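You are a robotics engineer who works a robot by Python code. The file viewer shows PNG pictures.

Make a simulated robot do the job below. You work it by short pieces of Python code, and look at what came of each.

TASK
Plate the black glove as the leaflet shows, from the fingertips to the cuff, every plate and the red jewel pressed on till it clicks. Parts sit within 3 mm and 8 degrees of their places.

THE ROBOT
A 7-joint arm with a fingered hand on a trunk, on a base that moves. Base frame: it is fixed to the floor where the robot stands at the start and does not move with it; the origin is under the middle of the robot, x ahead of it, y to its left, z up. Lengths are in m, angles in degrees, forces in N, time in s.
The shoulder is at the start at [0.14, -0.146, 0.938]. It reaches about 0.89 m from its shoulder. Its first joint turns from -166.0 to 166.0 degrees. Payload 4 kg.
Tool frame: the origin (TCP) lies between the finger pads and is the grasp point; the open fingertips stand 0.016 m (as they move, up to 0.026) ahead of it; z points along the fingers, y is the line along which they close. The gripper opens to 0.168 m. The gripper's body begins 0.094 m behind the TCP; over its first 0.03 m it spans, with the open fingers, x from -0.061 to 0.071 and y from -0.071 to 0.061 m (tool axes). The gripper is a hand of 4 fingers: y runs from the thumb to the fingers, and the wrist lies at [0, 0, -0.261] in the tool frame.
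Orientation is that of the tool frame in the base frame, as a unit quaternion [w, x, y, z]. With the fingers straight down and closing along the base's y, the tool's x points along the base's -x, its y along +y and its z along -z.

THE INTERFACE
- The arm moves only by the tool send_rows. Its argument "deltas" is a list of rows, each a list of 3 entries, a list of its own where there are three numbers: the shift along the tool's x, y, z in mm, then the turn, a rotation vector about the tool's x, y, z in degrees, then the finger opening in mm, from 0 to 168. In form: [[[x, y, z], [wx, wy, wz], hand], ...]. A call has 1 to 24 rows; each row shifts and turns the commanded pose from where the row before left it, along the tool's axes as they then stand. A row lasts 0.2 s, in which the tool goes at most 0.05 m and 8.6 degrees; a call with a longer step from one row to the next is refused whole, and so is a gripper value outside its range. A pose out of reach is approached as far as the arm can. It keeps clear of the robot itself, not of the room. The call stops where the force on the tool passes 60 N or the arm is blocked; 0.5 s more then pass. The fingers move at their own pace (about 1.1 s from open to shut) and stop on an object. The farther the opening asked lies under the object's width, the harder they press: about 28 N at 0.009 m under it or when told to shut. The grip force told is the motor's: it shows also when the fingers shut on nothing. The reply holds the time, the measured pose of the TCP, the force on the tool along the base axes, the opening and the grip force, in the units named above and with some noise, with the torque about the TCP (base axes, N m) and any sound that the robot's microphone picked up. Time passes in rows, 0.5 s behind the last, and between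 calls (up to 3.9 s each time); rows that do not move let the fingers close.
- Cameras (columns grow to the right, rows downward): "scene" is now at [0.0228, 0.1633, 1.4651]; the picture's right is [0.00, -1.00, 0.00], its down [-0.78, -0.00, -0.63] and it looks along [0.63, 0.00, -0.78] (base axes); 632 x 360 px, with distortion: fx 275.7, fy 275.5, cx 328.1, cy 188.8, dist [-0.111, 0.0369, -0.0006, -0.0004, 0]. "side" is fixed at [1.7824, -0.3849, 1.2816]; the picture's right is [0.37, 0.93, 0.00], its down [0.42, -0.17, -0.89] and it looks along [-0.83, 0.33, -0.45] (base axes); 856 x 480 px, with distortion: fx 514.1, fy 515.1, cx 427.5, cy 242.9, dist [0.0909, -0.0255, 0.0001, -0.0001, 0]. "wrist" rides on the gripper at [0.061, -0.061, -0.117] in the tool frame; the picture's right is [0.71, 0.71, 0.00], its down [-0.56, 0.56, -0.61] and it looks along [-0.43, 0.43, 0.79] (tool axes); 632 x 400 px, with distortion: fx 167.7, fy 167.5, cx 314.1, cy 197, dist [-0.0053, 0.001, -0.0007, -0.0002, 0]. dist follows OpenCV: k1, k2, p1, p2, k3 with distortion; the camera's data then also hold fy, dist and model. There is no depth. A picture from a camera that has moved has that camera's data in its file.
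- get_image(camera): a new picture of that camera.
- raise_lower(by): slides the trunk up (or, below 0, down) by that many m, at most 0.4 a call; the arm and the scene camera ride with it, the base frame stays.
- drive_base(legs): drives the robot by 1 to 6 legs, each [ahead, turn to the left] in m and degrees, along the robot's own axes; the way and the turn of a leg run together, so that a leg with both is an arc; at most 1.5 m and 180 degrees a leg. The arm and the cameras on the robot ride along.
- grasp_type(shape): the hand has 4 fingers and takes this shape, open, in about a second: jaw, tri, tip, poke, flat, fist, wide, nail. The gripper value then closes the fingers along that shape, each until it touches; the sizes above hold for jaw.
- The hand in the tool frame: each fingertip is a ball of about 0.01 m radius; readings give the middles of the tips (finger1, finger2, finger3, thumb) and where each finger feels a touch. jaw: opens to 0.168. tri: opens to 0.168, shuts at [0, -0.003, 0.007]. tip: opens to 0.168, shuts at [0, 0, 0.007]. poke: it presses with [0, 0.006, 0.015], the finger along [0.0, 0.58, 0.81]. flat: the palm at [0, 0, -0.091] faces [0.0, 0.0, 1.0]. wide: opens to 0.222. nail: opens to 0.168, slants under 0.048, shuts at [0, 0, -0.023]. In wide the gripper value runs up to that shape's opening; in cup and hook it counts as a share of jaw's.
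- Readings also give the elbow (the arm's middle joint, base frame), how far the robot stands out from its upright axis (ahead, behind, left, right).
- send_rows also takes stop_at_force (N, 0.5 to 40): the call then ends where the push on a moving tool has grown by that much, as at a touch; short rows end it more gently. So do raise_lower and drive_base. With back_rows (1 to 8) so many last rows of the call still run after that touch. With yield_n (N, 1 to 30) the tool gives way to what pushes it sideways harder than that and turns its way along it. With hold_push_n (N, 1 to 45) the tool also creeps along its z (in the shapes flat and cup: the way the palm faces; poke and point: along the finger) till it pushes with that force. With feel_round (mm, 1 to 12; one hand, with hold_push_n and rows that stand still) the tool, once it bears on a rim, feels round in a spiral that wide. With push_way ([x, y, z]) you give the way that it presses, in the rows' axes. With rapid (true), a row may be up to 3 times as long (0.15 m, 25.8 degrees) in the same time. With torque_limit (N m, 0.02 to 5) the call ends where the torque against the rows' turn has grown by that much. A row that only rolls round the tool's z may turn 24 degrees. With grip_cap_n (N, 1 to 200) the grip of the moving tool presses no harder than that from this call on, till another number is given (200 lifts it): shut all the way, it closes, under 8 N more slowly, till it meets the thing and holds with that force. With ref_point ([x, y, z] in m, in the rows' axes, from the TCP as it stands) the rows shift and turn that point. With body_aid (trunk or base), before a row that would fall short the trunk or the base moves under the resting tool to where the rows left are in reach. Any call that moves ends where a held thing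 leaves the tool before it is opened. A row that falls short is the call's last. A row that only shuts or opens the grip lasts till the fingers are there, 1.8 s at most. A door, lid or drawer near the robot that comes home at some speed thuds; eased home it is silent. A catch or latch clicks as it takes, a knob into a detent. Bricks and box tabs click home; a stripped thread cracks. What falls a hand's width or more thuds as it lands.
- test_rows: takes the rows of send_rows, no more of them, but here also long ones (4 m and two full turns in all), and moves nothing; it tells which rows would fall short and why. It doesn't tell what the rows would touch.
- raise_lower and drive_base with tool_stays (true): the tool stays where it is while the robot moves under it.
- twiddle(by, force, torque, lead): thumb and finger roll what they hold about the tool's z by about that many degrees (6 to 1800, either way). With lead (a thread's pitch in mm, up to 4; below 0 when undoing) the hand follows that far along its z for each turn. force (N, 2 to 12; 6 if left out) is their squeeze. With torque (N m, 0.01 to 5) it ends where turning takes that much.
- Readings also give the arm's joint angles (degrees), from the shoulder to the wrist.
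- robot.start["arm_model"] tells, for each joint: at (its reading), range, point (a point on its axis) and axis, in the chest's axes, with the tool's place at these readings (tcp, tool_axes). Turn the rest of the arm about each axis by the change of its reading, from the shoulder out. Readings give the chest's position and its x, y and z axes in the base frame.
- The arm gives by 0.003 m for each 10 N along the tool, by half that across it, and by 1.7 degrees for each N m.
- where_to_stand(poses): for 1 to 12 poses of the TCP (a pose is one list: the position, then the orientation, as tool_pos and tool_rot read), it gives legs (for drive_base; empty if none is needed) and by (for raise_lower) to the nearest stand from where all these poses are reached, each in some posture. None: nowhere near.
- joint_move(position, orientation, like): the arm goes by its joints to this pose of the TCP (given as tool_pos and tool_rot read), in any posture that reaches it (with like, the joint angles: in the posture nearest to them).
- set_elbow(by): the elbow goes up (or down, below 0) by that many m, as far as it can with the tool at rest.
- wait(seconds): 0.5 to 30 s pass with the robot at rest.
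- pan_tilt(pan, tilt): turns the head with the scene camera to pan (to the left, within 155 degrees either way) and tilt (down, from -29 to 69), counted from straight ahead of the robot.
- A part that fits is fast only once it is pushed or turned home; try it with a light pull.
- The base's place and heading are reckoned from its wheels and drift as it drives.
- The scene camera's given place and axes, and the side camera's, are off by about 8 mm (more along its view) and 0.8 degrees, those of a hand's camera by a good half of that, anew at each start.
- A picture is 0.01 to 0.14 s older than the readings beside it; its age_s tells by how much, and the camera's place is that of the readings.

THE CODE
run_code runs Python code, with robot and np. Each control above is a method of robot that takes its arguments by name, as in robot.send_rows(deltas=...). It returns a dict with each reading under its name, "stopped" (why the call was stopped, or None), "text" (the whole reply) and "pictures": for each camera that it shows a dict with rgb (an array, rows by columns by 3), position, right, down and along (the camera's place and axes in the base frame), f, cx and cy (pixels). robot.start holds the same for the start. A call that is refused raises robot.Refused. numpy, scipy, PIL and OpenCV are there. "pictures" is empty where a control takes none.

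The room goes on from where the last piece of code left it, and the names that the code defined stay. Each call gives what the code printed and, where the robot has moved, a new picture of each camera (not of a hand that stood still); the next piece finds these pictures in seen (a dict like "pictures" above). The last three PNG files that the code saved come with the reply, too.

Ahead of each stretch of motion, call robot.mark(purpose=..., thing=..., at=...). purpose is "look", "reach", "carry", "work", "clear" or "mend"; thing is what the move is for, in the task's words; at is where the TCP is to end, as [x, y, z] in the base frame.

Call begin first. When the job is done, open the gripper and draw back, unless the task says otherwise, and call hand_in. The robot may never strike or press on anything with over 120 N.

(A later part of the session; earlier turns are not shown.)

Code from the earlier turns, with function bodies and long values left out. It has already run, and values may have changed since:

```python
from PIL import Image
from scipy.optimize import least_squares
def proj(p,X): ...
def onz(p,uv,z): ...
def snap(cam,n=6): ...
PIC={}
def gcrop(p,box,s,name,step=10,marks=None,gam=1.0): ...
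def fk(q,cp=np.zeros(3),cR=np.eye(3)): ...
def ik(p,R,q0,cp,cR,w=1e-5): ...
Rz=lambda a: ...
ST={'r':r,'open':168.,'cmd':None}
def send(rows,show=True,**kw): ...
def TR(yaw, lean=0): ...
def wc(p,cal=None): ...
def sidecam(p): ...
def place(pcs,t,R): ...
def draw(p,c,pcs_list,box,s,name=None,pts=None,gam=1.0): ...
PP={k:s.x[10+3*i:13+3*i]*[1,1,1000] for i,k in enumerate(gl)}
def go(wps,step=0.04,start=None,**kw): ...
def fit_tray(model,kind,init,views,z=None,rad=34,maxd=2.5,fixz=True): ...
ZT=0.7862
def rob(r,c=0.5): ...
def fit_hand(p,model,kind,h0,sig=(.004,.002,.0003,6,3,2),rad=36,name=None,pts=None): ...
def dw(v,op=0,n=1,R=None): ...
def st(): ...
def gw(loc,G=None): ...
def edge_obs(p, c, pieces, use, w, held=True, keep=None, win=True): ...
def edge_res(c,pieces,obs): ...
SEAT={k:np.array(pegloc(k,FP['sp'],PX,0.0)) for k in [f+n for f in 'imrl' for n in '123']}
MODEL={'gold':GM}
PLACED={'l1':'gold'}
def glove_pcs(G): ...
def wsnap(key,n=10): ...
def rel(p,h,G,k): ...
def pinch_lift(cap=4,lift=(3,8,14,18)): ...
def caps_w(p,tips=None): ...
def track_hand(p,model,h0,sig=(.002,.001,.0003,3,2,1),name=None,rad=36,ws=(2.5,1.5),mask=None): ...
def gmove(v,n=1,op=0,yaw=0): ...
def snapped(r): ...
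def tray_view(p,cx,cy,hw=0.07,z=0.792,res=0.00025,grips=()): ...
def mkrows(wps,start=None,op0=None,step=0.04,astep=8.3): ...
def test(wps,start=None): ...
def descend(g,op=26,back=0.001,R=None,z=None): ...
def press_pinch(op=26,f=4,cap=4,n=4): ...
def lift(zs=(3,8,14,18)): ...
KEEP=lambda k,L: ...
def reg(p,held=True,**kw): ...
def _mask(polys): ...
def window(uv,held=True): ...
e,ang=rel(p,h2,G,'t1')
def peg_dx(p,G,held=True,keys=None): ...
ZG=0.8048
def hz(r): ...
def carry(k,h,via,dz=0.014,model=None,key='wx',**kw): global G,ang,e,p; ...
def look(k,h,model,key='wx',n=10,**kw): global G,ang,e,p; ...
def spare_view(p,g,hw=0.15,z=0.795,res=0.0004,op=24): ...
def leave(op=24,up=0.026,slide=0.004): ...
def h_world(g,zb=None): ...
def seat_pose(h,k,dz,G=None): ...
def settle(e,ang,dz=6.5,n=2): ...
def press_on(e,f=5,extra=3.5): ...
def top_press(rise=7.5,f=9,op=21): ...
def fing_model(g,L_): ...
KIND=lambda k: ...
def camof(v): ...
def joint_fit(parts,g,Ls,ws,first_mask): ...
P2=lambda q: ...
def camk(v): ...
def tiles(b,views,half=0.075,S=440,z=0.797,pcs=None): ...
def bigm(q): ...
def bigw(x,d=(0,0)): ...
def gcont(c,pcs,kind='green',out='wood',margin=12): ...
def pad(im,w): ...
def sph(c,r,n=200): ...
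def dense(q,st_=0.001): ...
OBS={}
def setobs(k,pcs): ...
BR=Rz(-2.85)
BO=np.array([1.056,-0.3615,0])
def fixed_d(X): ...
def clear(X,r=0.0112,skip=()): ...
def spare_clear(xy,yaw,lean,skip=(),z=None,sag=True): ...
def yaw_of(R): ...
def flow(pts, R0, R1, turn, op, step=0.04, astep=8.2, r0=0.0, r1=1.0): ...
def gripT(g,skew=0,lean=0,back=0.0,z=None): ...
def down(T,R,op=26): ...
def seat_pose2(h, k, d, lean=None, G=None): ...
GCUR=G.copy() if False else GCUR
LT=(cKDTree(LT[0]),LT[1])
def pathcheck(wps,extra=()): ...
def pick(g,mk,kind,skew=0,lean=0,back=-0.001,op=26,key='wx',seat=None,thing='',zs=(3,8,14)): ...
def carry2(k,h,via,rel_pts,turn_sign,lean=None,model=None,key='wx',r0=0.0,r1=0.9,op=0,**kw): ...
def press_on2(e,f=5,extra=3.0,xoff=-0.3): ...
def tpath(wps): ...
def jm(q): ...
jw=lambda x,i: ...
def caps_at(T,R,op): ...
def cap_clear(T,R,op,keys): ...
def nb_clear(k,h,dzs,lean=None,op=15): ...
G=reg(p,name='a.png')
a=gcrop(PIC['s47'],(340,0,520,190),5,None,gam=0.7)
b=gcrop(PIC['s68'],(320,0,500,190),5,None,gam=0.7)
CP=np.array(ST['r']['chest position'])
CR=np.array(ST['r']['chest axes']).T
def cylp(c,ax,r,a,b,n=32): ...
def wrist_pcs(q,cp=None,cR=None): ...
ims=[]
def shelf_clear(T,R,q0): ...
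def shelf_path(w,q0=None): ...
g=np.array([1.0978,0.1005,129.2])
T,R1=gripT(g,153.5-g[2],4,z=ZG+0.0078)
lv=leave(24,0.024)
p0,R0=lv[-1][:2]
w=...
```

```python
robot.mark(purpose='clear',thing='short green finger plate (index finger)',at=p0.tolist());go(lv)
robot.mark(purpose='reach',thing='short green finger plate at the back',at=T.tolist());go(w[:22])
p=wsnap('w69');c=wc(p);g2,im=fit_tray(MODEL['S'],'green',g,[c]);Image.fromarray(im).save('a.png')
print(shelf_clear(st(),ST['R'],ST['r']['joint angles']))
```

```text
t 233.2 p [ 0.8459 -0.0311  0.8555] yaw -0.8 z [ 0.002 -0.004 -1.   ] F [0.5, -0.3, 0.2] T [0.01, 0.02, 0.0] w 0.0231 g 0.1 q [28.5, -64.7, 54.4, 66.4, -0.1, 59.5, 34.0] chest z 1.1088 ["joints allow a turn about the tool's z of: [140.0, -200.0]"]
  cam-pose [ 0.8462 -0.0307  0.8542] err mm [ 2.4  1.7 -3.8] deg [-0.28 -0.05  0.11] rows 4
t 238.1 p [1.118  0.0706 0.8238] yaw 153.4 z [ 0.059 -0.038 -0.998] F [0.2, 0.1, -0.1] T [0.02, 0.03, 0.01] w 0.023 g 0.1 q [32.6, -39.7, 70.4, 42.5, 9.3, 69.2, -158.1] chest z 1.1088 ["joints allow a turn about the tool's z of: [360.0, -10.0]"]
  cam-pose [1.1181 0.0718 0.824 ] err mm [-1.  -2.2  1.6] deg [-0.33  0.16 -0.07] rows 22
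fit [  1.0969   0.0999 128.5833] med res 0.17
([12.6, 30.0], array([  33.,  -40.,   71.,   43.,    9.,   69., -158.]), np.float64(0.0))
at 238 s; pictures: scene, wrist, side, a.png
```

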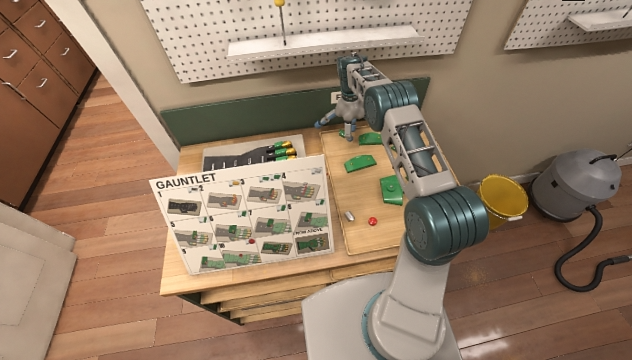

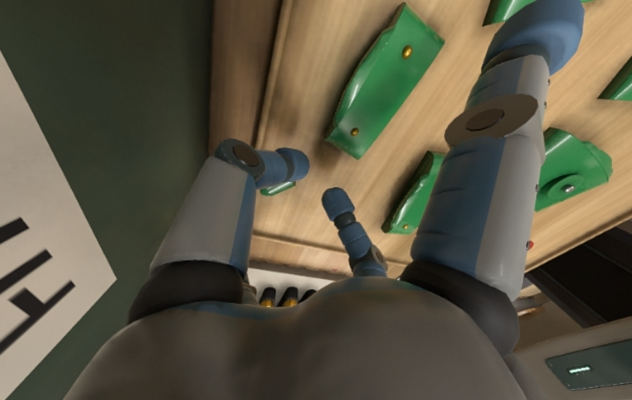

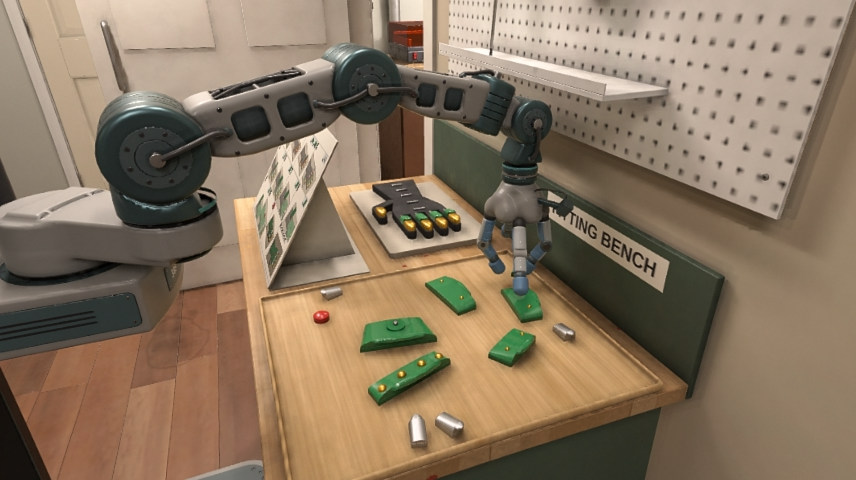

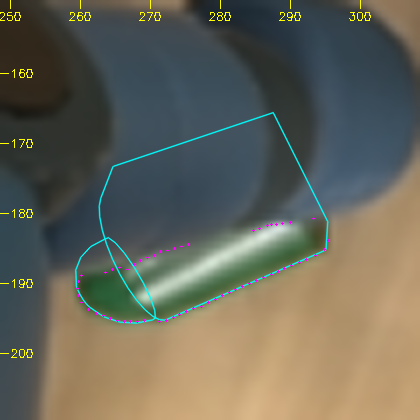

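```python
Wp=onz(c,np.array([[213.,10],[210.5,90],[208.5,145]]),0.780);print(Wp,((Wp-BO)@BR)[:,1])
assert ((Wp-BO)@BR)[:,1].min()>0.529
g=np.array([1.0972,0.1001,129.]);T,R1=gripT(g,153.5-g[2],4,z=ZG+0.0078)
r=go([(T+[0.008,-0.009,0.008],R1,22,0.006),(T+[0,0,0.005],R1,22,0.005),(T,R1,20,0.003)],stop_at_force=3)
if not r['stopped']:
    robot.mark(purpose='work',thing='short green finger plate (slide it away from the wall)',at=(T+[-0.015,-0.032,0]).tolist())
    r=send([[[0,0,0],[0,0,0],0]],grip_cap_n=3);print(r['fingertips'])
p=wsnap('w70');c=wc(p);Image.fromarray(tray_view(c,g[0],g[1],0.05,z=0.7927,res=0.00015)).save('b.png')
```

```text
[[1.1991 0.1654 0.78  ]
 [1.1535 0.1673 0.78  ]
 [1.1077 0.1695 0.78  ]] [0.5334 0.533  0.5329]
t 240.5 p [1.0963 0.1011 0.8123] yaw 153.6 z [ 0.061 -0.029 -0.998] F [0.3, -0.4, -0.5] T [0.02, 0.02, -0.03] w 0.0201 g 0.0 q [19.8, -26.1, 77.1, 32.0, 11.6, 72.3, -161.2] chest z 1.1088 ["joints allow a turn about the tool's z of: [360.0, -10.0]"]
  cam-pose [1.0977 0.102  0.8121] err mm [ 0.9  1.7 -0.5] deg [ 0.23 -0.1  -0.02] rows 9
t 241.8 p [1.096  0.1011 0.8126] yaw 153.5 z [ 0.061 -0.029 -0.998] F [0.4, 0.1, 2.6] T [-0.03, -0.03, 0.01] w 0.004 g 3.2 q [19.8, -26.1, 77.0, 32.1, 11.7, 72.4, -161.2] chest z 1.1089 ['mean force: [0.04, -0.09, 1.03]', 'touch: [-, [0.0031, 0.0103, 0.0162], -, [-0.0039, -0.0089, 0.0146]]', "joints allow a turn about the tool's z of: [360.0, -10.0]"]
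[[0.1165, -0.0003, -0.0076], [-0.0005, 0.0105, 0.0065], [-0.1162, -0.0003, -0.0069], [-0.0001, -0.0104, 0.0054]]
at 242 s; pictures: scene, wrist, side, b.png
```

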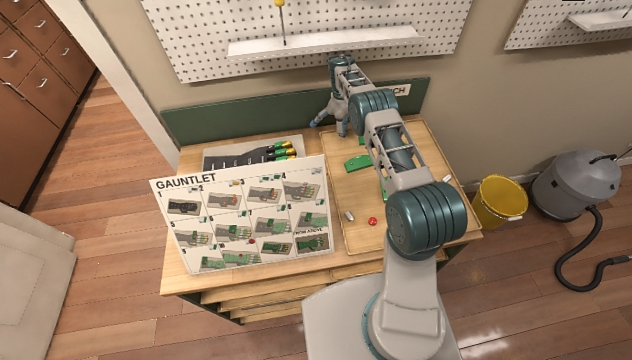

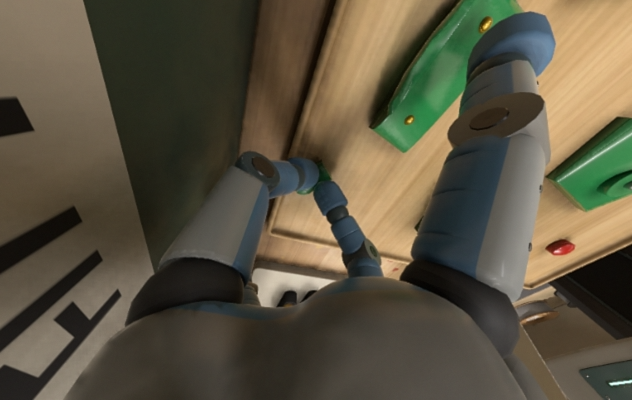

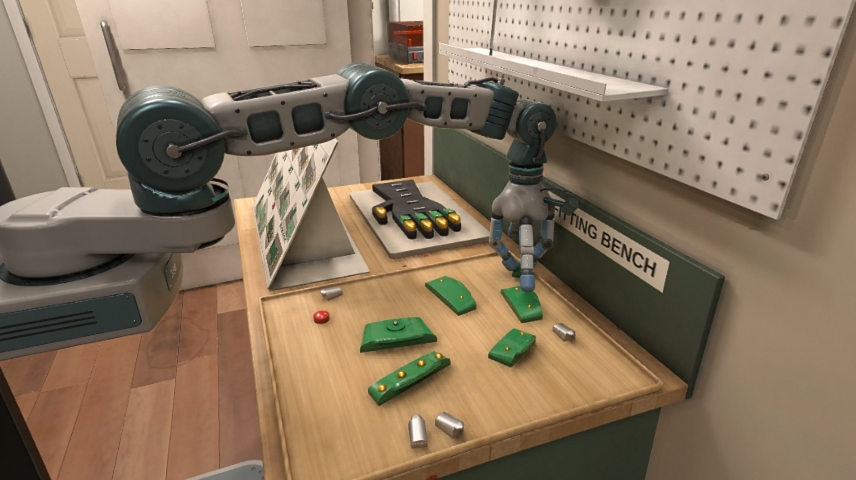

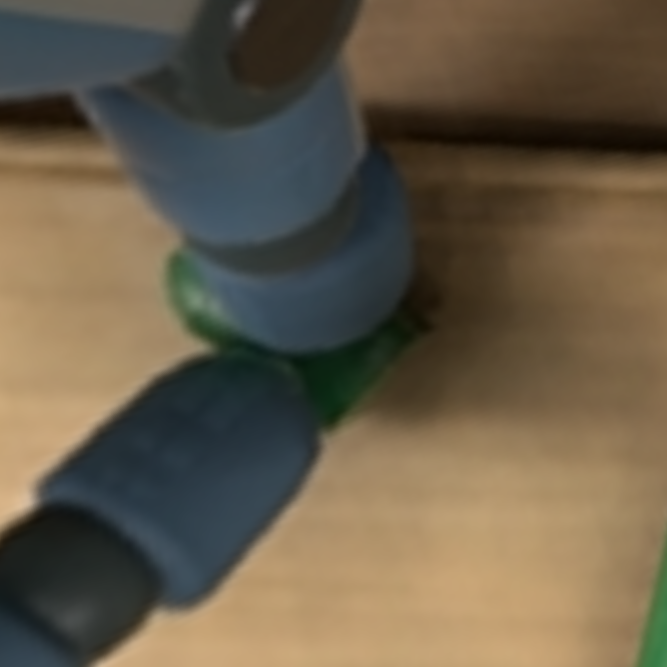

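```python
st();r=send(dw([-16,-32,0],0,8),hold_push_n=2.5);print(r['fingertips'])
t_=st();g=np.array([t_[0],t_[1]-0.001,137.]);T,R1=gripT(g,2,1,z=ZG+0.009);print(spare_clear(g,139,1,('m_far',),z=ZG+0.009,sag=False))
robot.mark(purpose='reach',thing='short green finger plate',at=gripT(g)[0].tolist())
go([(t_+[0,0,0.0005],ST['R'],25),(t_+[0,0,0.001],ST['R'],25),(T,R1,25)])
p=wsnap('w71');c=wc(p);g2,im=fit_tray(MODEL['S'],'green',g,[c]);Image.fromarray(im).save('a.png')
for sk in (0,3,6): print(sk,[spare_clear(g2,g2[2]+sk,ln,('m_far',)) for ln in (0,1.5)])
```

```text
t 243.8 p [1.0808 0.0694 0.8132] yaw 153.5 z [ 0.066 -0.024 -0.998] F [0.9, 0.6, 2.8] T [-0.01, 0.0, 0.0] w 0.0054 g 3.4 q [31.6, -42.5, 70.2, 45.4, 8.5, 66.1, -153.3] chest z 1.1088 ['touch: [-, [0.0014, 0.0093, 0.0154], -, [-0.0038, -0.0091, 0.0152]]', "joints allow a turn about the tool's z of: [320.0, -10.0]"]
[[0.1125, 0.0009, -0.0031], [0.0001, 0.01, 0.006], [-0.1098, -0.0005, -0.0032], [-0.0001, -0.0104, 0.0054]]
[(np.float64(14.3), 'wall'), (22.3, 'c3')]
t 245.7 p [1.0811 0.068  0.8132] yaw 139.0 z [ 0.012 -0.013 -1.   ] F [0.7, -1.0, -0.5] T [-0.02, 0.01, 0.01] w 0.0245 g 0.0 q [33.8, -42.8, 68.8, 47.5, 1.5, 64.3, -134.4] chest z 1.1088 ["joints allow a turn about the tool's z of: [310.0, -30.0]"]
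  cam-pose [1.081  0.0682 0.8147] err mm [ 0.2 -0.4  0.9] deg [-0.13  0.05  0.07] rows 4
fit [  1.0774   0.069  140.6757] med res 0.35
0 [[(np.float64(14.1), 'bench'), (np.float64(7.9), 'floor')], [(np.float64(11.3), 'bench'), (np.float64(10.7), 'floor')]]
3 [[(np.float64(14.1), 'bench'), (np.float64(7.9), 'floor')], [(np.float64(11.3), 'bench'), (np.float64(10.7), 'floor')]]
6 [[(np.float64(14.1), 'bench'), (np.float64(7.9), 'floor')], [(np.float64(11.3), 'bench'), (np.float64(10.7), 'floor')]]
at 246 s; pictures: scene, wrist, side, a.png
```

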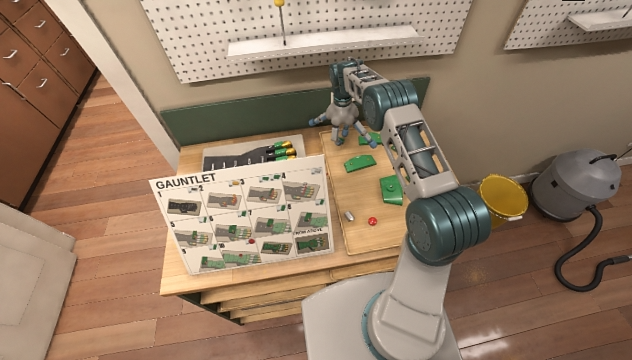

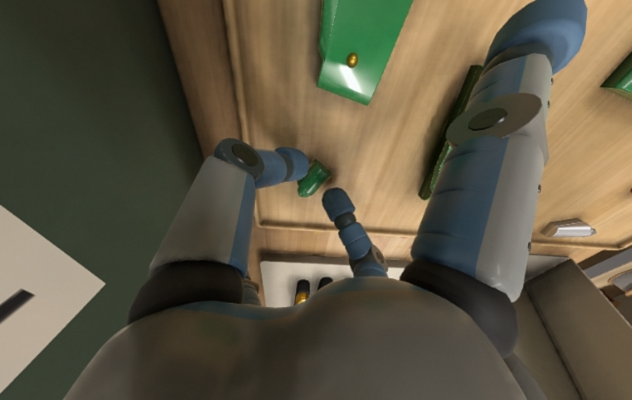

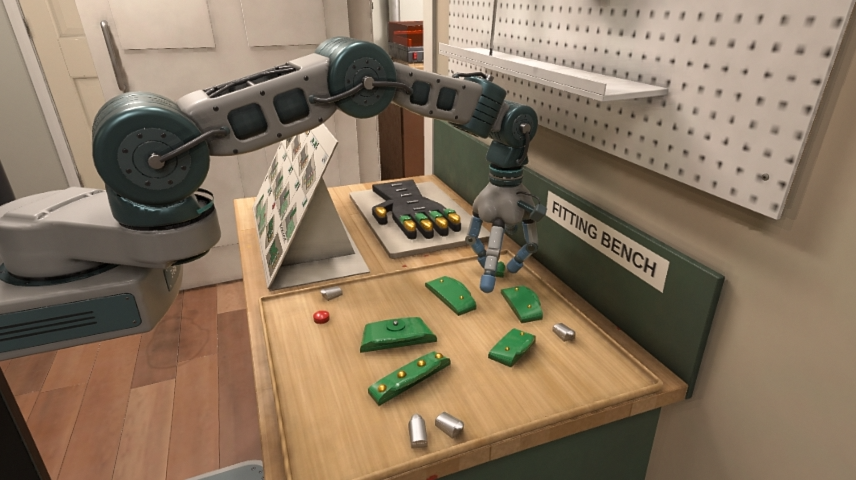

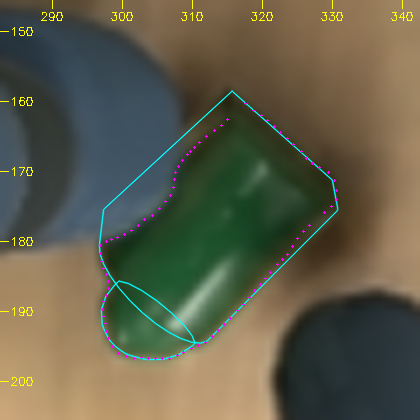

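```python
g=g2;T,R1=gripT(g,0,0,back=-0.001)
go([(T+[0,0,0.002],R1,25,0.003)]);r=press_pinch(25);h0=h_world(g);h0[1]=0.0005;print(h0)
robot.mark(purpose='carry',thing='short green finger plate',at=(gw(SEAT['t2'],GCUR)+[0,0,0.018]).tolist())
st();r=send(dw([0,0,3])+dw([0,-1,7])+dw([-2,-8,10]));print(r['fingertips']);p=wsnap('w72');h0[2]=hz(r)
h,im=fit_hand(p,MODEL['S'],'green',h0,name='a.png');h,im=track_hand(p,MODEL['S'],h,name='b.png')
```

```text
t 247.2 p [1.0771 0.0694 0.8071] yaw 140.6 z [ 0.002 -0.001 -1.   ] F [0.2, 0.0, 0.5] T [0.01, 0.02, 0.0] w 0.0245 g 0.1 q [33.9, -42.9, 69.6, 47.6, 0.1, 62.8, -134.7] chest z 1.1088 ["joints allow a turn about the tool's z of: [310.0, -40.0]"]
  cam-pose [1.0761 0.0694 0.8059] err mm [-0.5 -0.2 -0.9] deg [-0.11 -0.01 -0.09] rows 4
t 249.1 p [1.0763 0.0708 0.8035] yaw 140.6 z [ 0.001  0.002 -1.   ] F [0.0, -0.1, 4.1] T [-0.04, 0.0, -0.03] w 0.0161 g 4.0 q [33.7, -42.7, 70.0, 47.5, 0.1, 62.5, -134.7] chest z 1.1088 ['mean force: [0.23, -0.09, 3.01]', 'touch: [-, [0.0, 0.0132, 0.0105], -, [0.0009, -0.0117, 0.0107]]', "joints allow a turn about the tool's z of: [310.0, -40.0]"]
  tips [[0.1168, -0.0004, -0.0058], [-0.0002, 0.018, 0.0073], [-0.1167, 0.0008, -0.0066], [0.0003, -0.017, 0.0075]]
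[ 0.002   0.0005  0.0167  0.1396 -0.0278  0.1334]
t 250.2 p [1.0753 0.062  0.8226] yaw 140.6 z [ 0.002 -0.001 -1.   ] F [0.3, 0.3, 0.2] T [-0.01, 0.0, -0.02] w 0.0157 g 3.8 q [36.3, -46.2, 65.9, 51.2, 0.2, 62.8, -133.9] chest z 1.1088 ['touch: [-, [-0.001, 0.0115, 0.0077], -, [0.0001, -0.0088, 0.0079]]', "joints allow a turn about the tool's z of: [310.0, -40.0]"]
[[0.1075, 0.0008, -0.0003], [-0.0002, 0.018, 0.0073], [-0.1067, 0.0003, 0.0004], [0.0003, -0.017, 0.0075]]
in hand mm [ 2.1  1.7 19. ] deg [1.9 0.1 0.4] res 0.19 43
in hand mm [ 2.4  1.6 18.9] deg [2.1 0.3 0.4] res 0.14 43
at 250 s; pictures: scene, wrist, side, a.png, b.png
```

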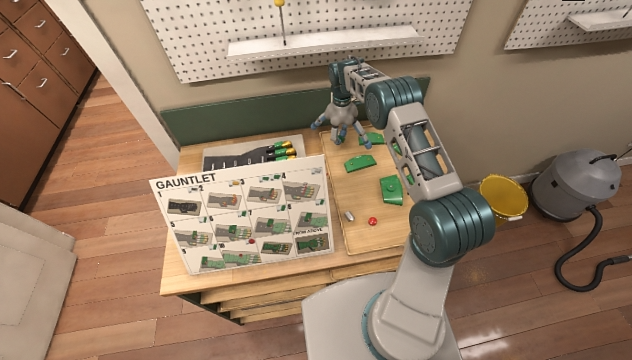

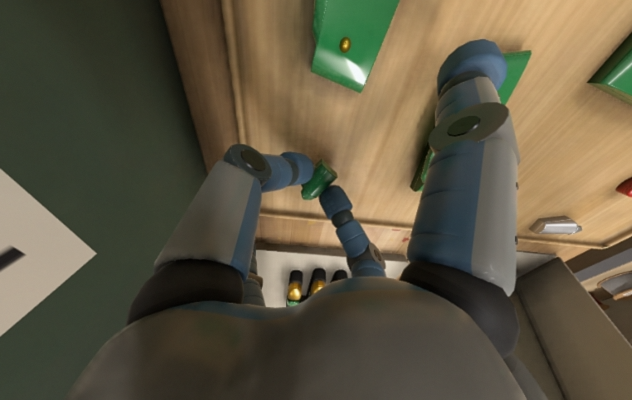

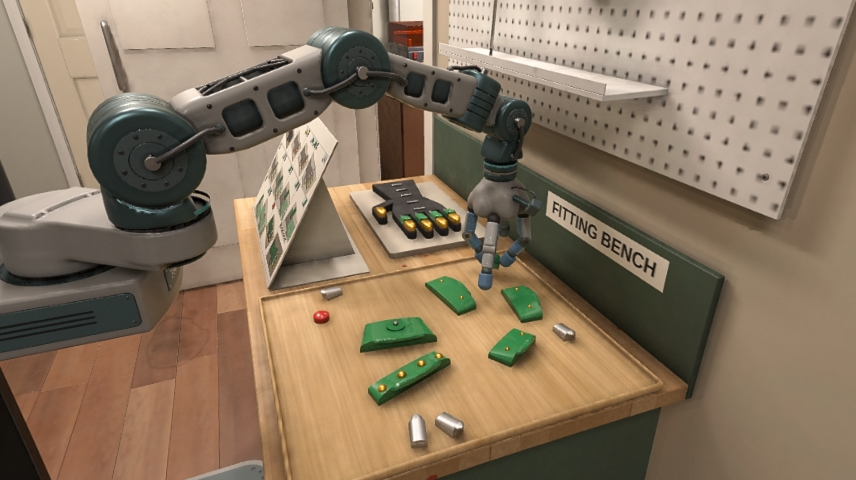

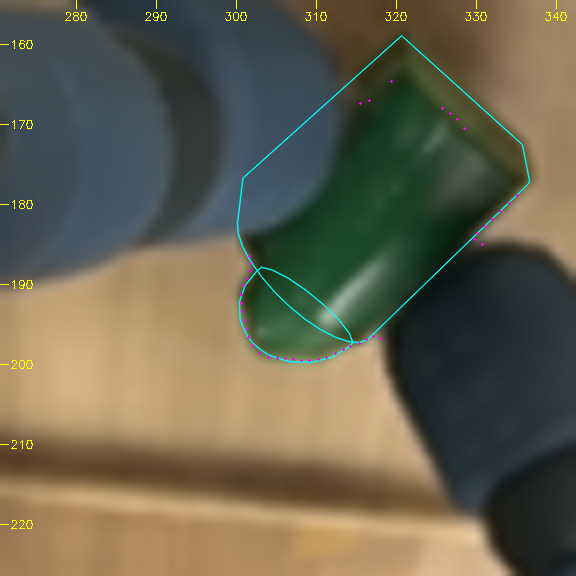

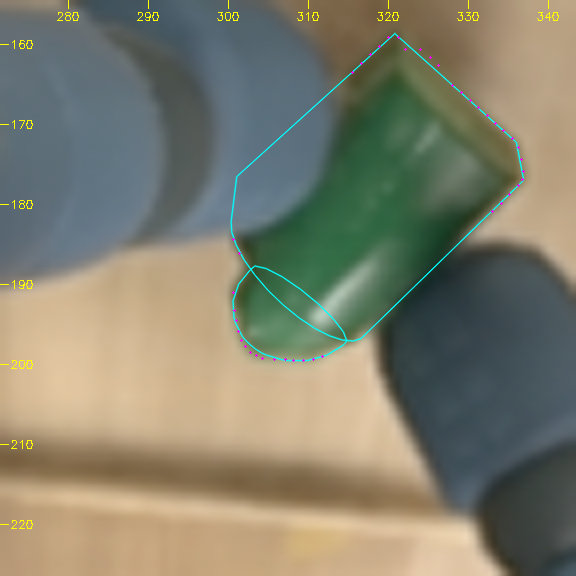

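```python
OBS.pop('m_far')
def arm_leaf(w,q0=None):
    q=np.array(ST['r']['joint angles'] if q0 is None else q0,float);o=[]
    for x_ in w:
        q,e_=ik(np.array(x_[0]),x_[1],q,CP,CR);_,_,P_,A_=fk(q,CP,CR);d=[]
        for a,b,r_ in ((2,3,0.06),(3,4,0.055),(4,5,0.05)):
            d.append(LT[0].query(np.linspace(P_[a],P_[b],12))[0].min()-r_)
        o.append(round(min(d)*1000))
    print('arm-leaflet',o,q.round(0),round(e_,4));return min(o)
def carry2(k,h,via,rel_pts,turn_sign,lean=None,model=None,key='wx',r0=0.0,r1=0.9,op=0,shelf=False,**kw):
    p0=st();R0=ST['R'];Ps=[seat_pose2(h,k,d,lean) for d in rel_pts];R1=Ps[-1][1]
    turn=(yaw_of(R1)-yaw_of(R0))%360
    if turn_sign<0: turn-=360
    if turn_sign==0: turn=(turn+180)%360-180
    w=flow([p0]+via+[q[0] for q in Ps[:-1]],R0,R1,turn,op,r0=r0,r1=r1)+[(Ps[-1][0],R1,op,0.012)]
    assert pathcheck(w)>1 and arm_leaf(w)>5
    if shelf: assert shelf_path(w)>0
    go(w);return look(k,h,model,key,**kw)
h=carry2('t2',h,[[1.06,0.025,0.848],[1.0,0.0,0.868],[0.88,-0.03,0.869]],[[14,2,27],[-2,0,20],[-2,0,14]],-1,lean=0,model=MODEL['S'],key='w73',r0=0.0,r1=0.8,shelf=True)
```

```text
path 24 {'leaflet': (6.2, 23, 11), 'wall': (20.3, 1, 0), 'shelf': (24.9, 2, 13), 'tray': (12.5, 0, 3)}
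arm-leaflet [132, 135, 136, 136, 133, 129, 124, 118, 112, 107, 104, 102, 100, 98, 96, 93, 90, 87, 84, 81, 78, 75, 70, 66] [ 16. -61.  55.  67.  -0.  58.  47.] 0.0
shelf (conservative by 4 mm) [26.7, 22.3, 20.4, 20.4, 21.1, 22.9, 26.3, 30.9, 35.8, 40.5, 45.1, 49.5, 54.2, 59.3, 65.2, 71.9, 78.7, 85.1, 90.6, 94.9, 98.1, 100.3, 102.4, 103.8] [ 16. -61.  55.  67.  -0.  58.  47.] 0.0
t 255.4 p [ 0.7492 -0.0657  0.8466] yaw -5.0 z [ 0.002  0.006 -1.   ] F [0.0, 0.3, -0.1] T [-0.01, -0.02, 0.0] w 0.0156 g 4.1 q [16.5, -62.5, 55.3, 66.4, 0.7, 58.1, 47.4] chest z 1.1088 ['touch: [-, [-0.0001, 0.0111, 0.0079], -, [-0.0001, -0.0092, 0.008]]', "joints allow a turn about the tool's z of: [120.0, -220.0]"]
  cam-pose [ 0.7482 -0.0653  0.8465] err mm [-1.3  0.2 -2.4] deg [ 0.34 -0.17 -0.14] rows 24
reg d [-0.73 -0.2  -0.44  0.12] sd [0.51 0.25 0.44 0.12] n 102 res 0.09
 peg dx []
in hand mm [ 2.5  1.4 18.8] deg [ 2.8 -0.2  0.4] res 0.28 38
plate from seat t2 [-2.72  0.45 12.14] yaw,pitch,roll [ 0.4 -0.4  0.7]
at 255 s; pictures: scene, wrist, side, a.png, b.png
```

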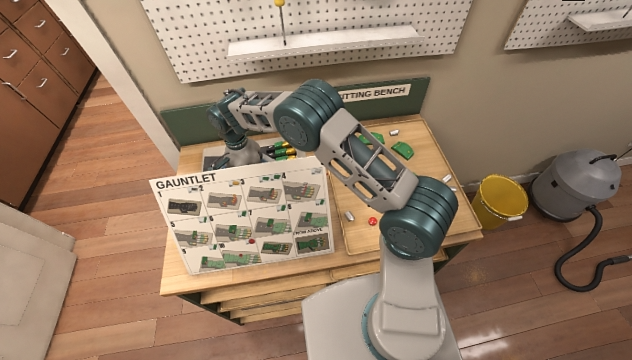

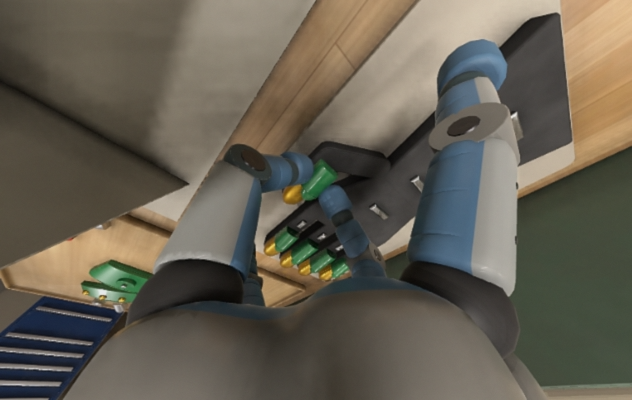

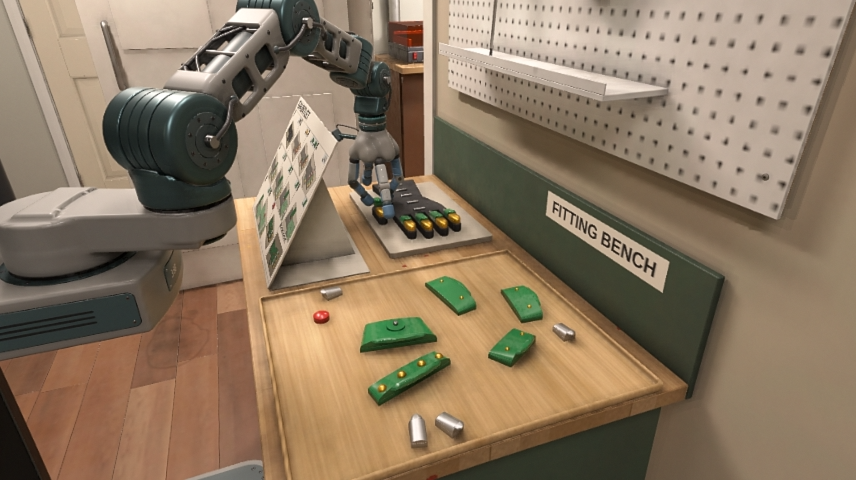

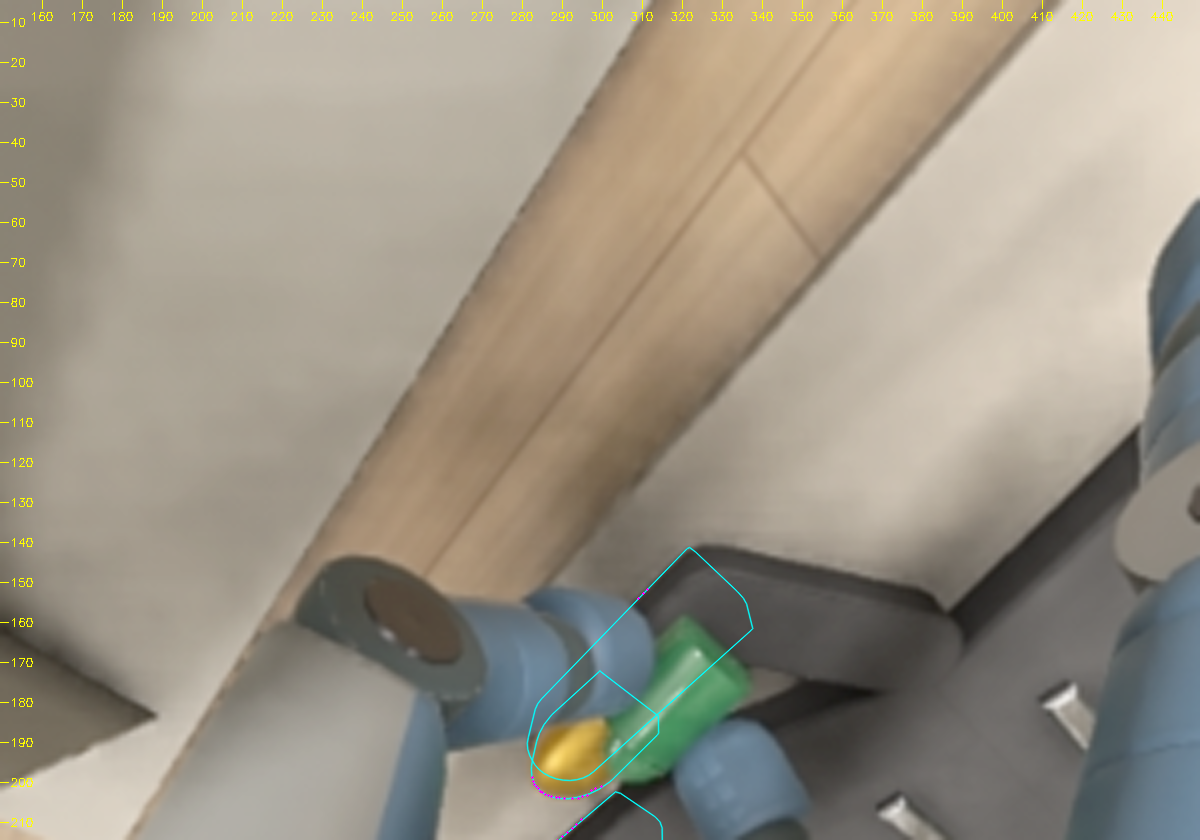

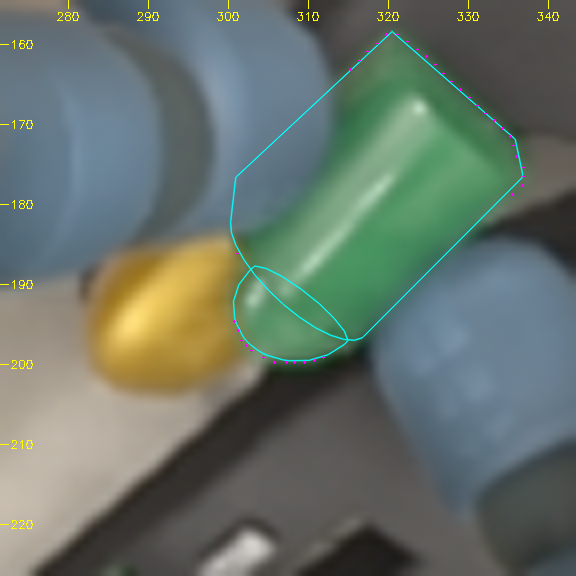

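```python
robot.mark(purpose='work',thing='short green finger plate (thumb)',at=(gw(SEAT['t2'],G)+[0,0,0.018]).tolist())
r=press_on2(e,f=7,extra=3.0,xoff=-0.5)
h=look('t2',h,MODEL['S'],'w74')
```

```text
t 258.0 p [ 0.7509 -0.0657  0.834 ] yaw -5.0 z [ 0.     0.008 -1.   ] F [-0.4, 0.7, 2.8] T [0.01, -0.04, -0.01] w 0.0156 g 3.9 q [16.7, -62.6, 56.6, 67.0, 0.7, 56.1, 47.3] chest z 1.1089 ['touch: [-, [-0.0006, 0.0113, 0.0076], -, [-0.0008, -0.0092, 0.0078]]', "joints allow a turn about the tool's z of: [120.0, -220.0]", 'heard: snap']
SNAP [[0.1075, 0.0008, -0.0003], [-0.0002, 0.018, 0.0073], [-0.1067, 0.0003, 0.0004], [0.0004, -0.0158, 0.007]]
reg d [-0.19 -0.31 -0.77 -0.02] sd [0.59 0.28 0.51 0.12] n 91 res 0.11
 peg dx []
in hand mm [ 2.3  1.6 18.7] deg [ 2.  -0.1  0.4] res 0.24 39
plate from seat t2 [-0.05  0.19 -1.11] yaw,pitch,roll [-0.3 -0.1  0.9]
at 258 s; pictures: scene, wrist, side, a.png, b.png
```

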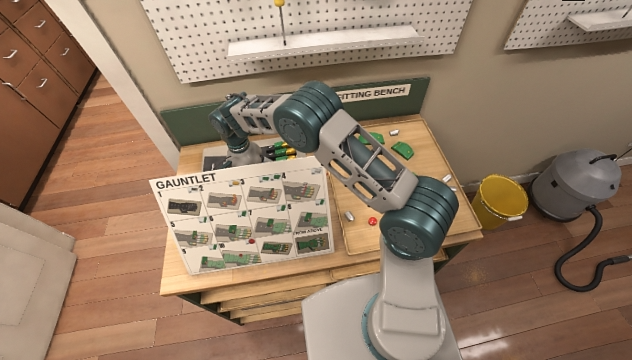

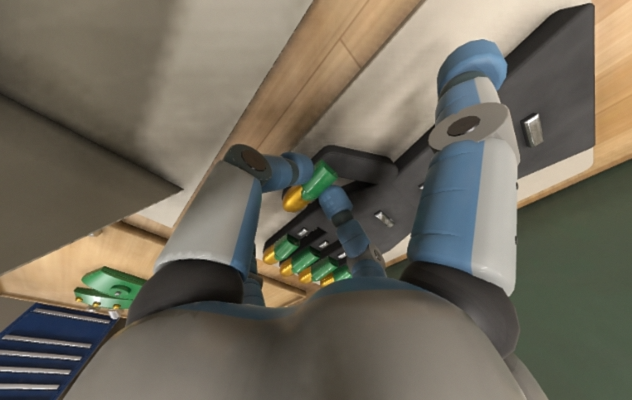

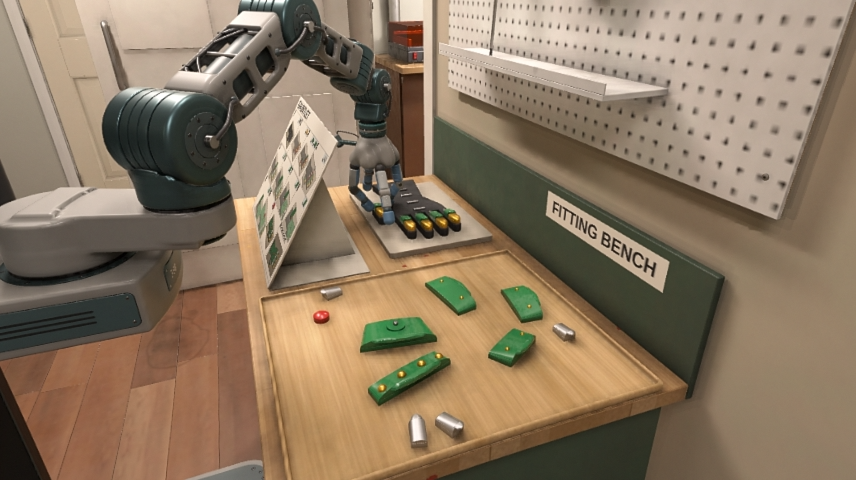

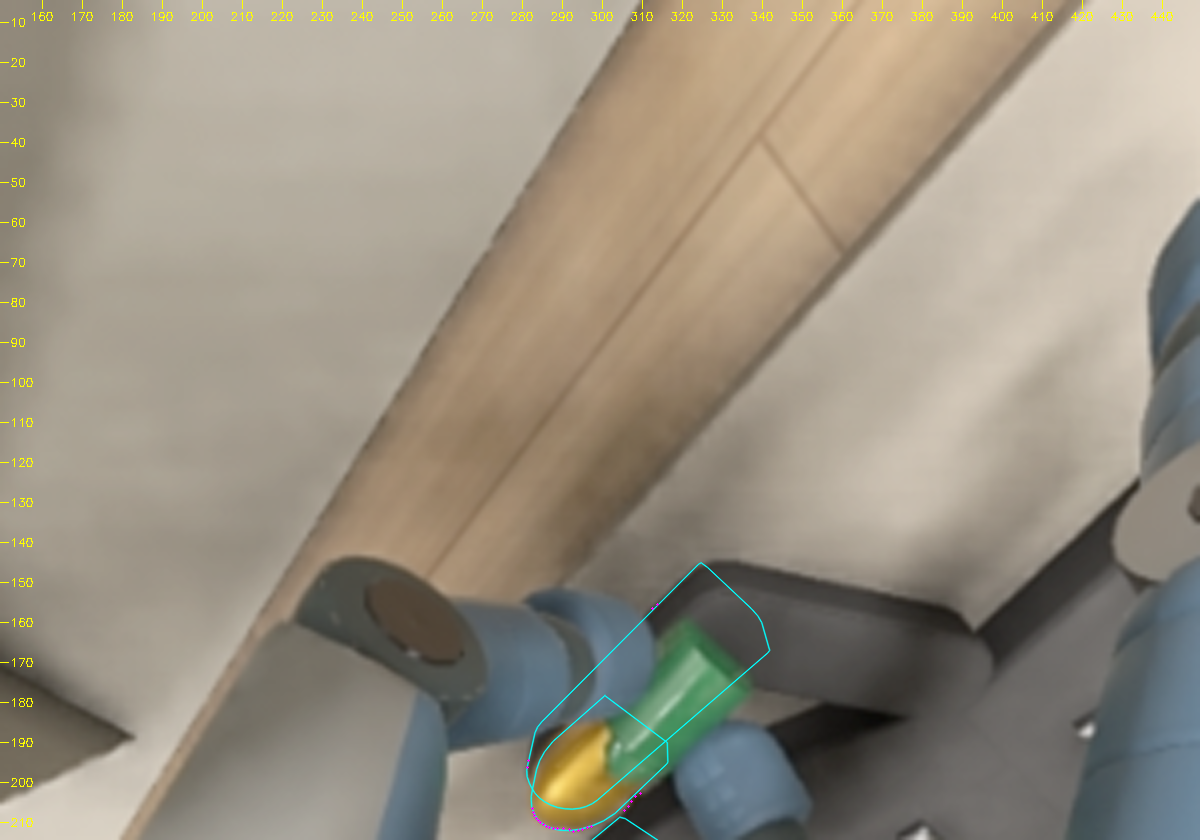

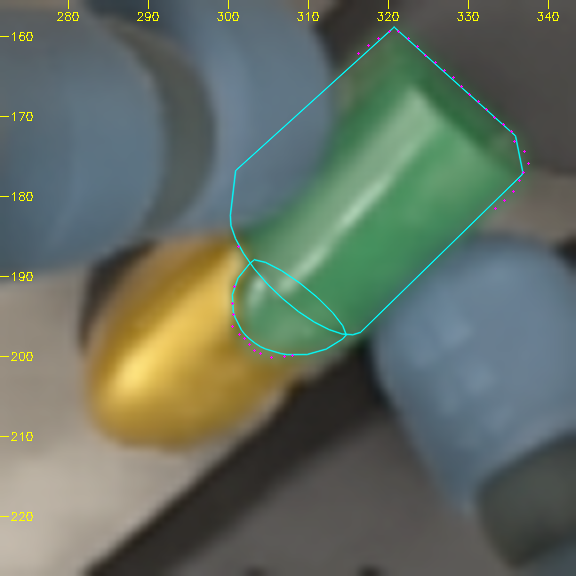

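```python
PLACED['t2']='S'
PP['s_l']=np.array([1.0258,-0.2436,-74.3])
for k,opts in (('s_r1',((0,8),(3,6),(5,5),(5,6))),('s_r2',((0,-6),(0,-7),(3,-7))),('s_far',((-12,1),(-12,2),(-13,1.5),(-15,0),(-15,1))),('s_l',((0,0),(-5,0)))):
    g=PP[k]
    for sk,ln in opts:
        T,R=gripT(g,sk,ln,back=-0.001);oth=[q for q in ('s_r1','s_r2','c1','c2','jewel') if q!=k]
        cc_=cap_clear(T,R,24,oth);rim=min(fixed_d(x_)['rim'] for q in caps_at(T,R,24) for x_ in q[::3])
        print(k,sk,ln,spare_clear(T,g[2]+sk,ln,(k,)),{a:b for a,b in cc_.items() if min(b)<10},'rim',round(rim*1000,1))
c=wc(PIC['w56']);Image.fromarray(tray_view(c,1.026,-0.244,0.05,z=0.7927,res=0.000125,grips=[(1.0258,-0.2436,-74.3,20)])).save('a.png')
g2,im=fit_tray(MODEL['P'],'silver',PP['s_l'],[c,wc(PIC['w58'])],rad=50);Image.fromarray(im).save('b.png')
```

```text
s_r1 0 8 [(np.float64(18.2), 'bench'), (2.4, 'kn')] {'s_r2': [38.6, 0.8]} rim 17.9
s_r1 3 6 [(np.float64(17.5), 'bench'), (3.5, 'kn')] {'s_r2': [38.0, 1.6]} rim 17.0
s_r1 5 5 [(np.float64(16.8), 'bench'), (2.0, 'kn')] {'s_r2': [37.5, 2.1]} rim 16.3
s_r1 5 6 [(np.float64(15.8), 'bench'), (3.7, 'kn')] {'s_r2': [37.6, 2.0]} rim 16.2
s_r2 0 -6 [(1.6, 'kn'), (np.float64(26.1), 'bench')] {'s_r1': [38.2, -2.5]} rim 23.1
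s_r2 0 -7 [(3.1, 'kn'), (np.float64(25.5), 'bench')] {'s_r1': [38.2, -2.6]} rim 23.1
s_r2 3 -7 [(4.4, 'kn'), (np.float64(26.6), 'bench')] {'s_r1': [38.5, -3.2]} rim 24.4
s_far -12 1 [(np.float64(6.0), 'floor'), (-0.8, 'c2')] {} rim 15.9
s_far -12 2 [(np.float64(4.2), 'floor'), (-0.1, 'c2')] {} rim 15.9
s_far -13 1.5 [(np.float64(5.1), 'floor'), (1.2, 'c2')] {} rim 15.9
s_far -15 0 [(np.float64(7.9), 'floor'), (4.2, 'c2')] {} rim 16.0
s_far -15 1 [(np.float64(6.0), 'floor'), (4.5, 'c2')] {} rim 16.0
s_l 0 0 [(np.float64(6.7), 'rim'), (np.float64(3.6), 'rim')] {} rim -3.9
s_l -5 0 [(np.float64(5.7), 'rim'), (np.float64(1.4), 'rim')] {} rim -3.8
fit [  1.0272  -0.2445 -74.7115] med res 0.58
at 258 s; pictures: a.png, b.png
```

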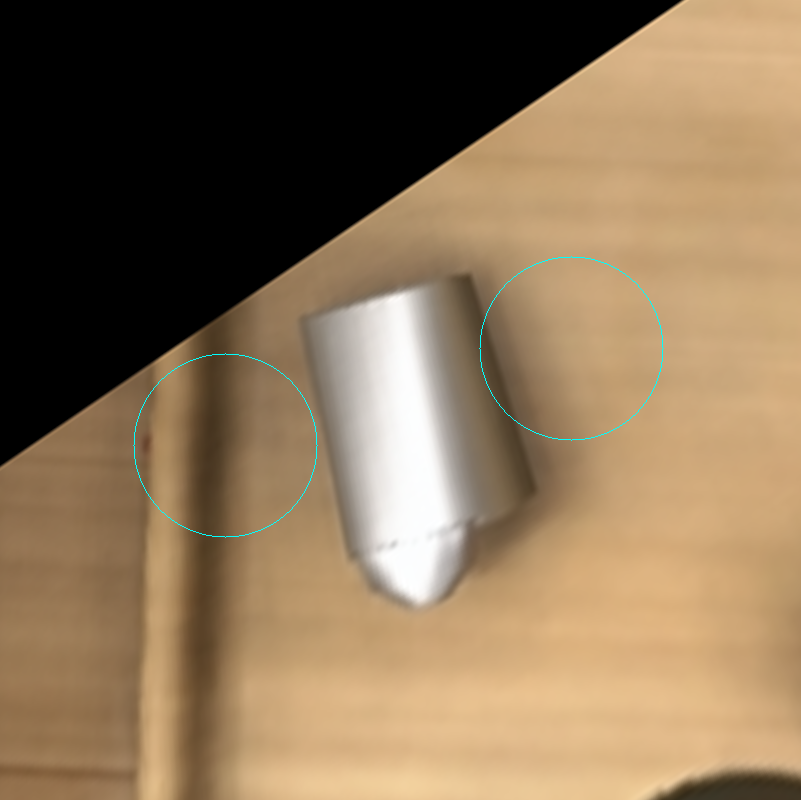

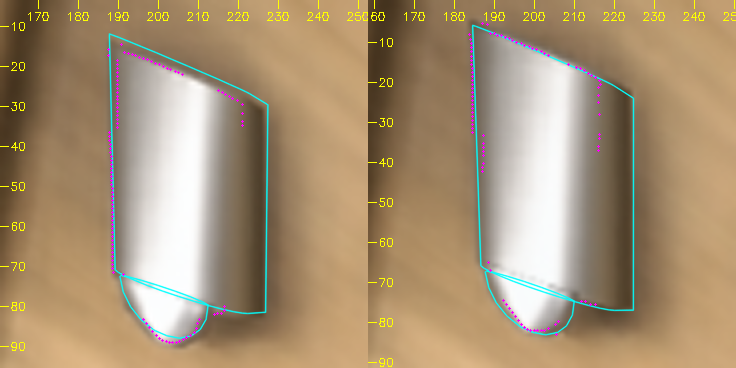

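```python
def fit_tray_e(p,model,g,ws=(3.5,2,1.5),name=None,rad=36,occ=True,sig=(.003,.003,.004)):
    c=wc(p);caps=caps_w(p) if occ else [];x0_=np.array([g[0],g[1],g[2]/1000.]);x=x0_.copy();W=lambda x:place(model,np.r_[x[:2],ZT],Rz(x[2]*1000))
    for w in ws:
        ob=edge_obs(p,c,W(x)+caps,range(len(model)),w,win=False)
        s=least_squares(lambda x:np.r_[rob(edge_res(c,W(x),ob),0.5 if w<3 else 1.2),(x-x0_)/np.array(sig)],x,x_scale=0.001);x=s.x
    u=np.clip(proj(c,np.vstack(W(x)).mean(0))[0].astype(int),rad,[632-rad,400-rad])
    im=draw(p,c,[W(x)],(u[0]-rad,u[1]-rad,u[0]+rad,u[1]+rad),max(2,560//(2*rad)),name,np.vstack([o[5] for o in ob]),gam=0.8)
    print('fit',x*[1,1,1000],'res',np.median(np.abs(s.fun[:-3])).round(2),len(s.fun)-3);return x*[1,1,1000]
g=PP['s_r1'];T,R1=gripT(g,5,5.5)
lv=leave(24,0.024);p0,R0=lv[-1][:2]
w=flow([p0,[0.80,-0.052,0.869],[0.95,-0.06,0.87],[1.15,-0.11,0.868],[1.35,-0.175,0.853],T+[0,0,0.026]],R0,R1,g[2]+5-yaw_of(R0),24,r0=0.45,r1=0.95)
if pathcheck(w)>2:
    robot.mark(purpose='clear',thing='short green finger plate (thumb)',at=p0.tolist());go(lv)
    robot.mark(purpose='reach',thing='silver finger plate',at=T.tolist());go(w)
    p=wsnap('w75');g2=fit_tray_e(p,MODEL['P'],g,name='a.png');g3=fit_tray_e(p,MODEL['P'],PP['s_r2'],name='b.png')
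```

```text
path 21 {'leaflet': (10.5, 9, 11), 'wall': (170.7, 3, 9), 'shelf': (102.8, 4, 13), 'tray': (25.0, 20, 3)}
t 259.3 p [ 0.7499 -0.0658  0.8558] yaw -5.0 z [ 0.002  0.006 -1.   ] F [0.4, -0.2, 1.3] T [-0.01, 0.01, 0.02] w 0.0244 g 0.1 q [16.6, -62.6, 53.8, 67.5, 0.7, 58.5, 47.4] chest z 1.1088 ["joints allow a turn about the tool's z of: [120.0, -220.0]"]
  cam-pose [ 0.7513 -0.0675  0.8556] err mm [ 0.3 -1.5 -1.2] deg [-0.25 -0.02  0.05] rows 4
t 264.0 p [ 1.3908 -0.1791  0.8291] yaw 28.0 z [-0.086 -0.05  -0.995] F [-0.4, -0.3, -1.0] T [0.01, -0.04, 0.04] w 0.0249 g 0.1 q [78.3, -51.9, 48.1, 85.0, -4.7, 51.8, -53.8] chest z 1.1088 ["joints allow a turn about the tool's z of: [240.0, -120.0]"]
  cam-pose [ 1.3901 -0.1804  0.8282] err mm [ 2.8  3.5 -2.5] deg [-0.32  0.11  0.09] rows 21
fit [ 1.3884 -0.1845 22.1435] res 0.16 47
fit [  1.3862  -0.226  163.1647] res 0.18 86
at 264 s; pictures: scene, wrist, side, a.png, b.png
```

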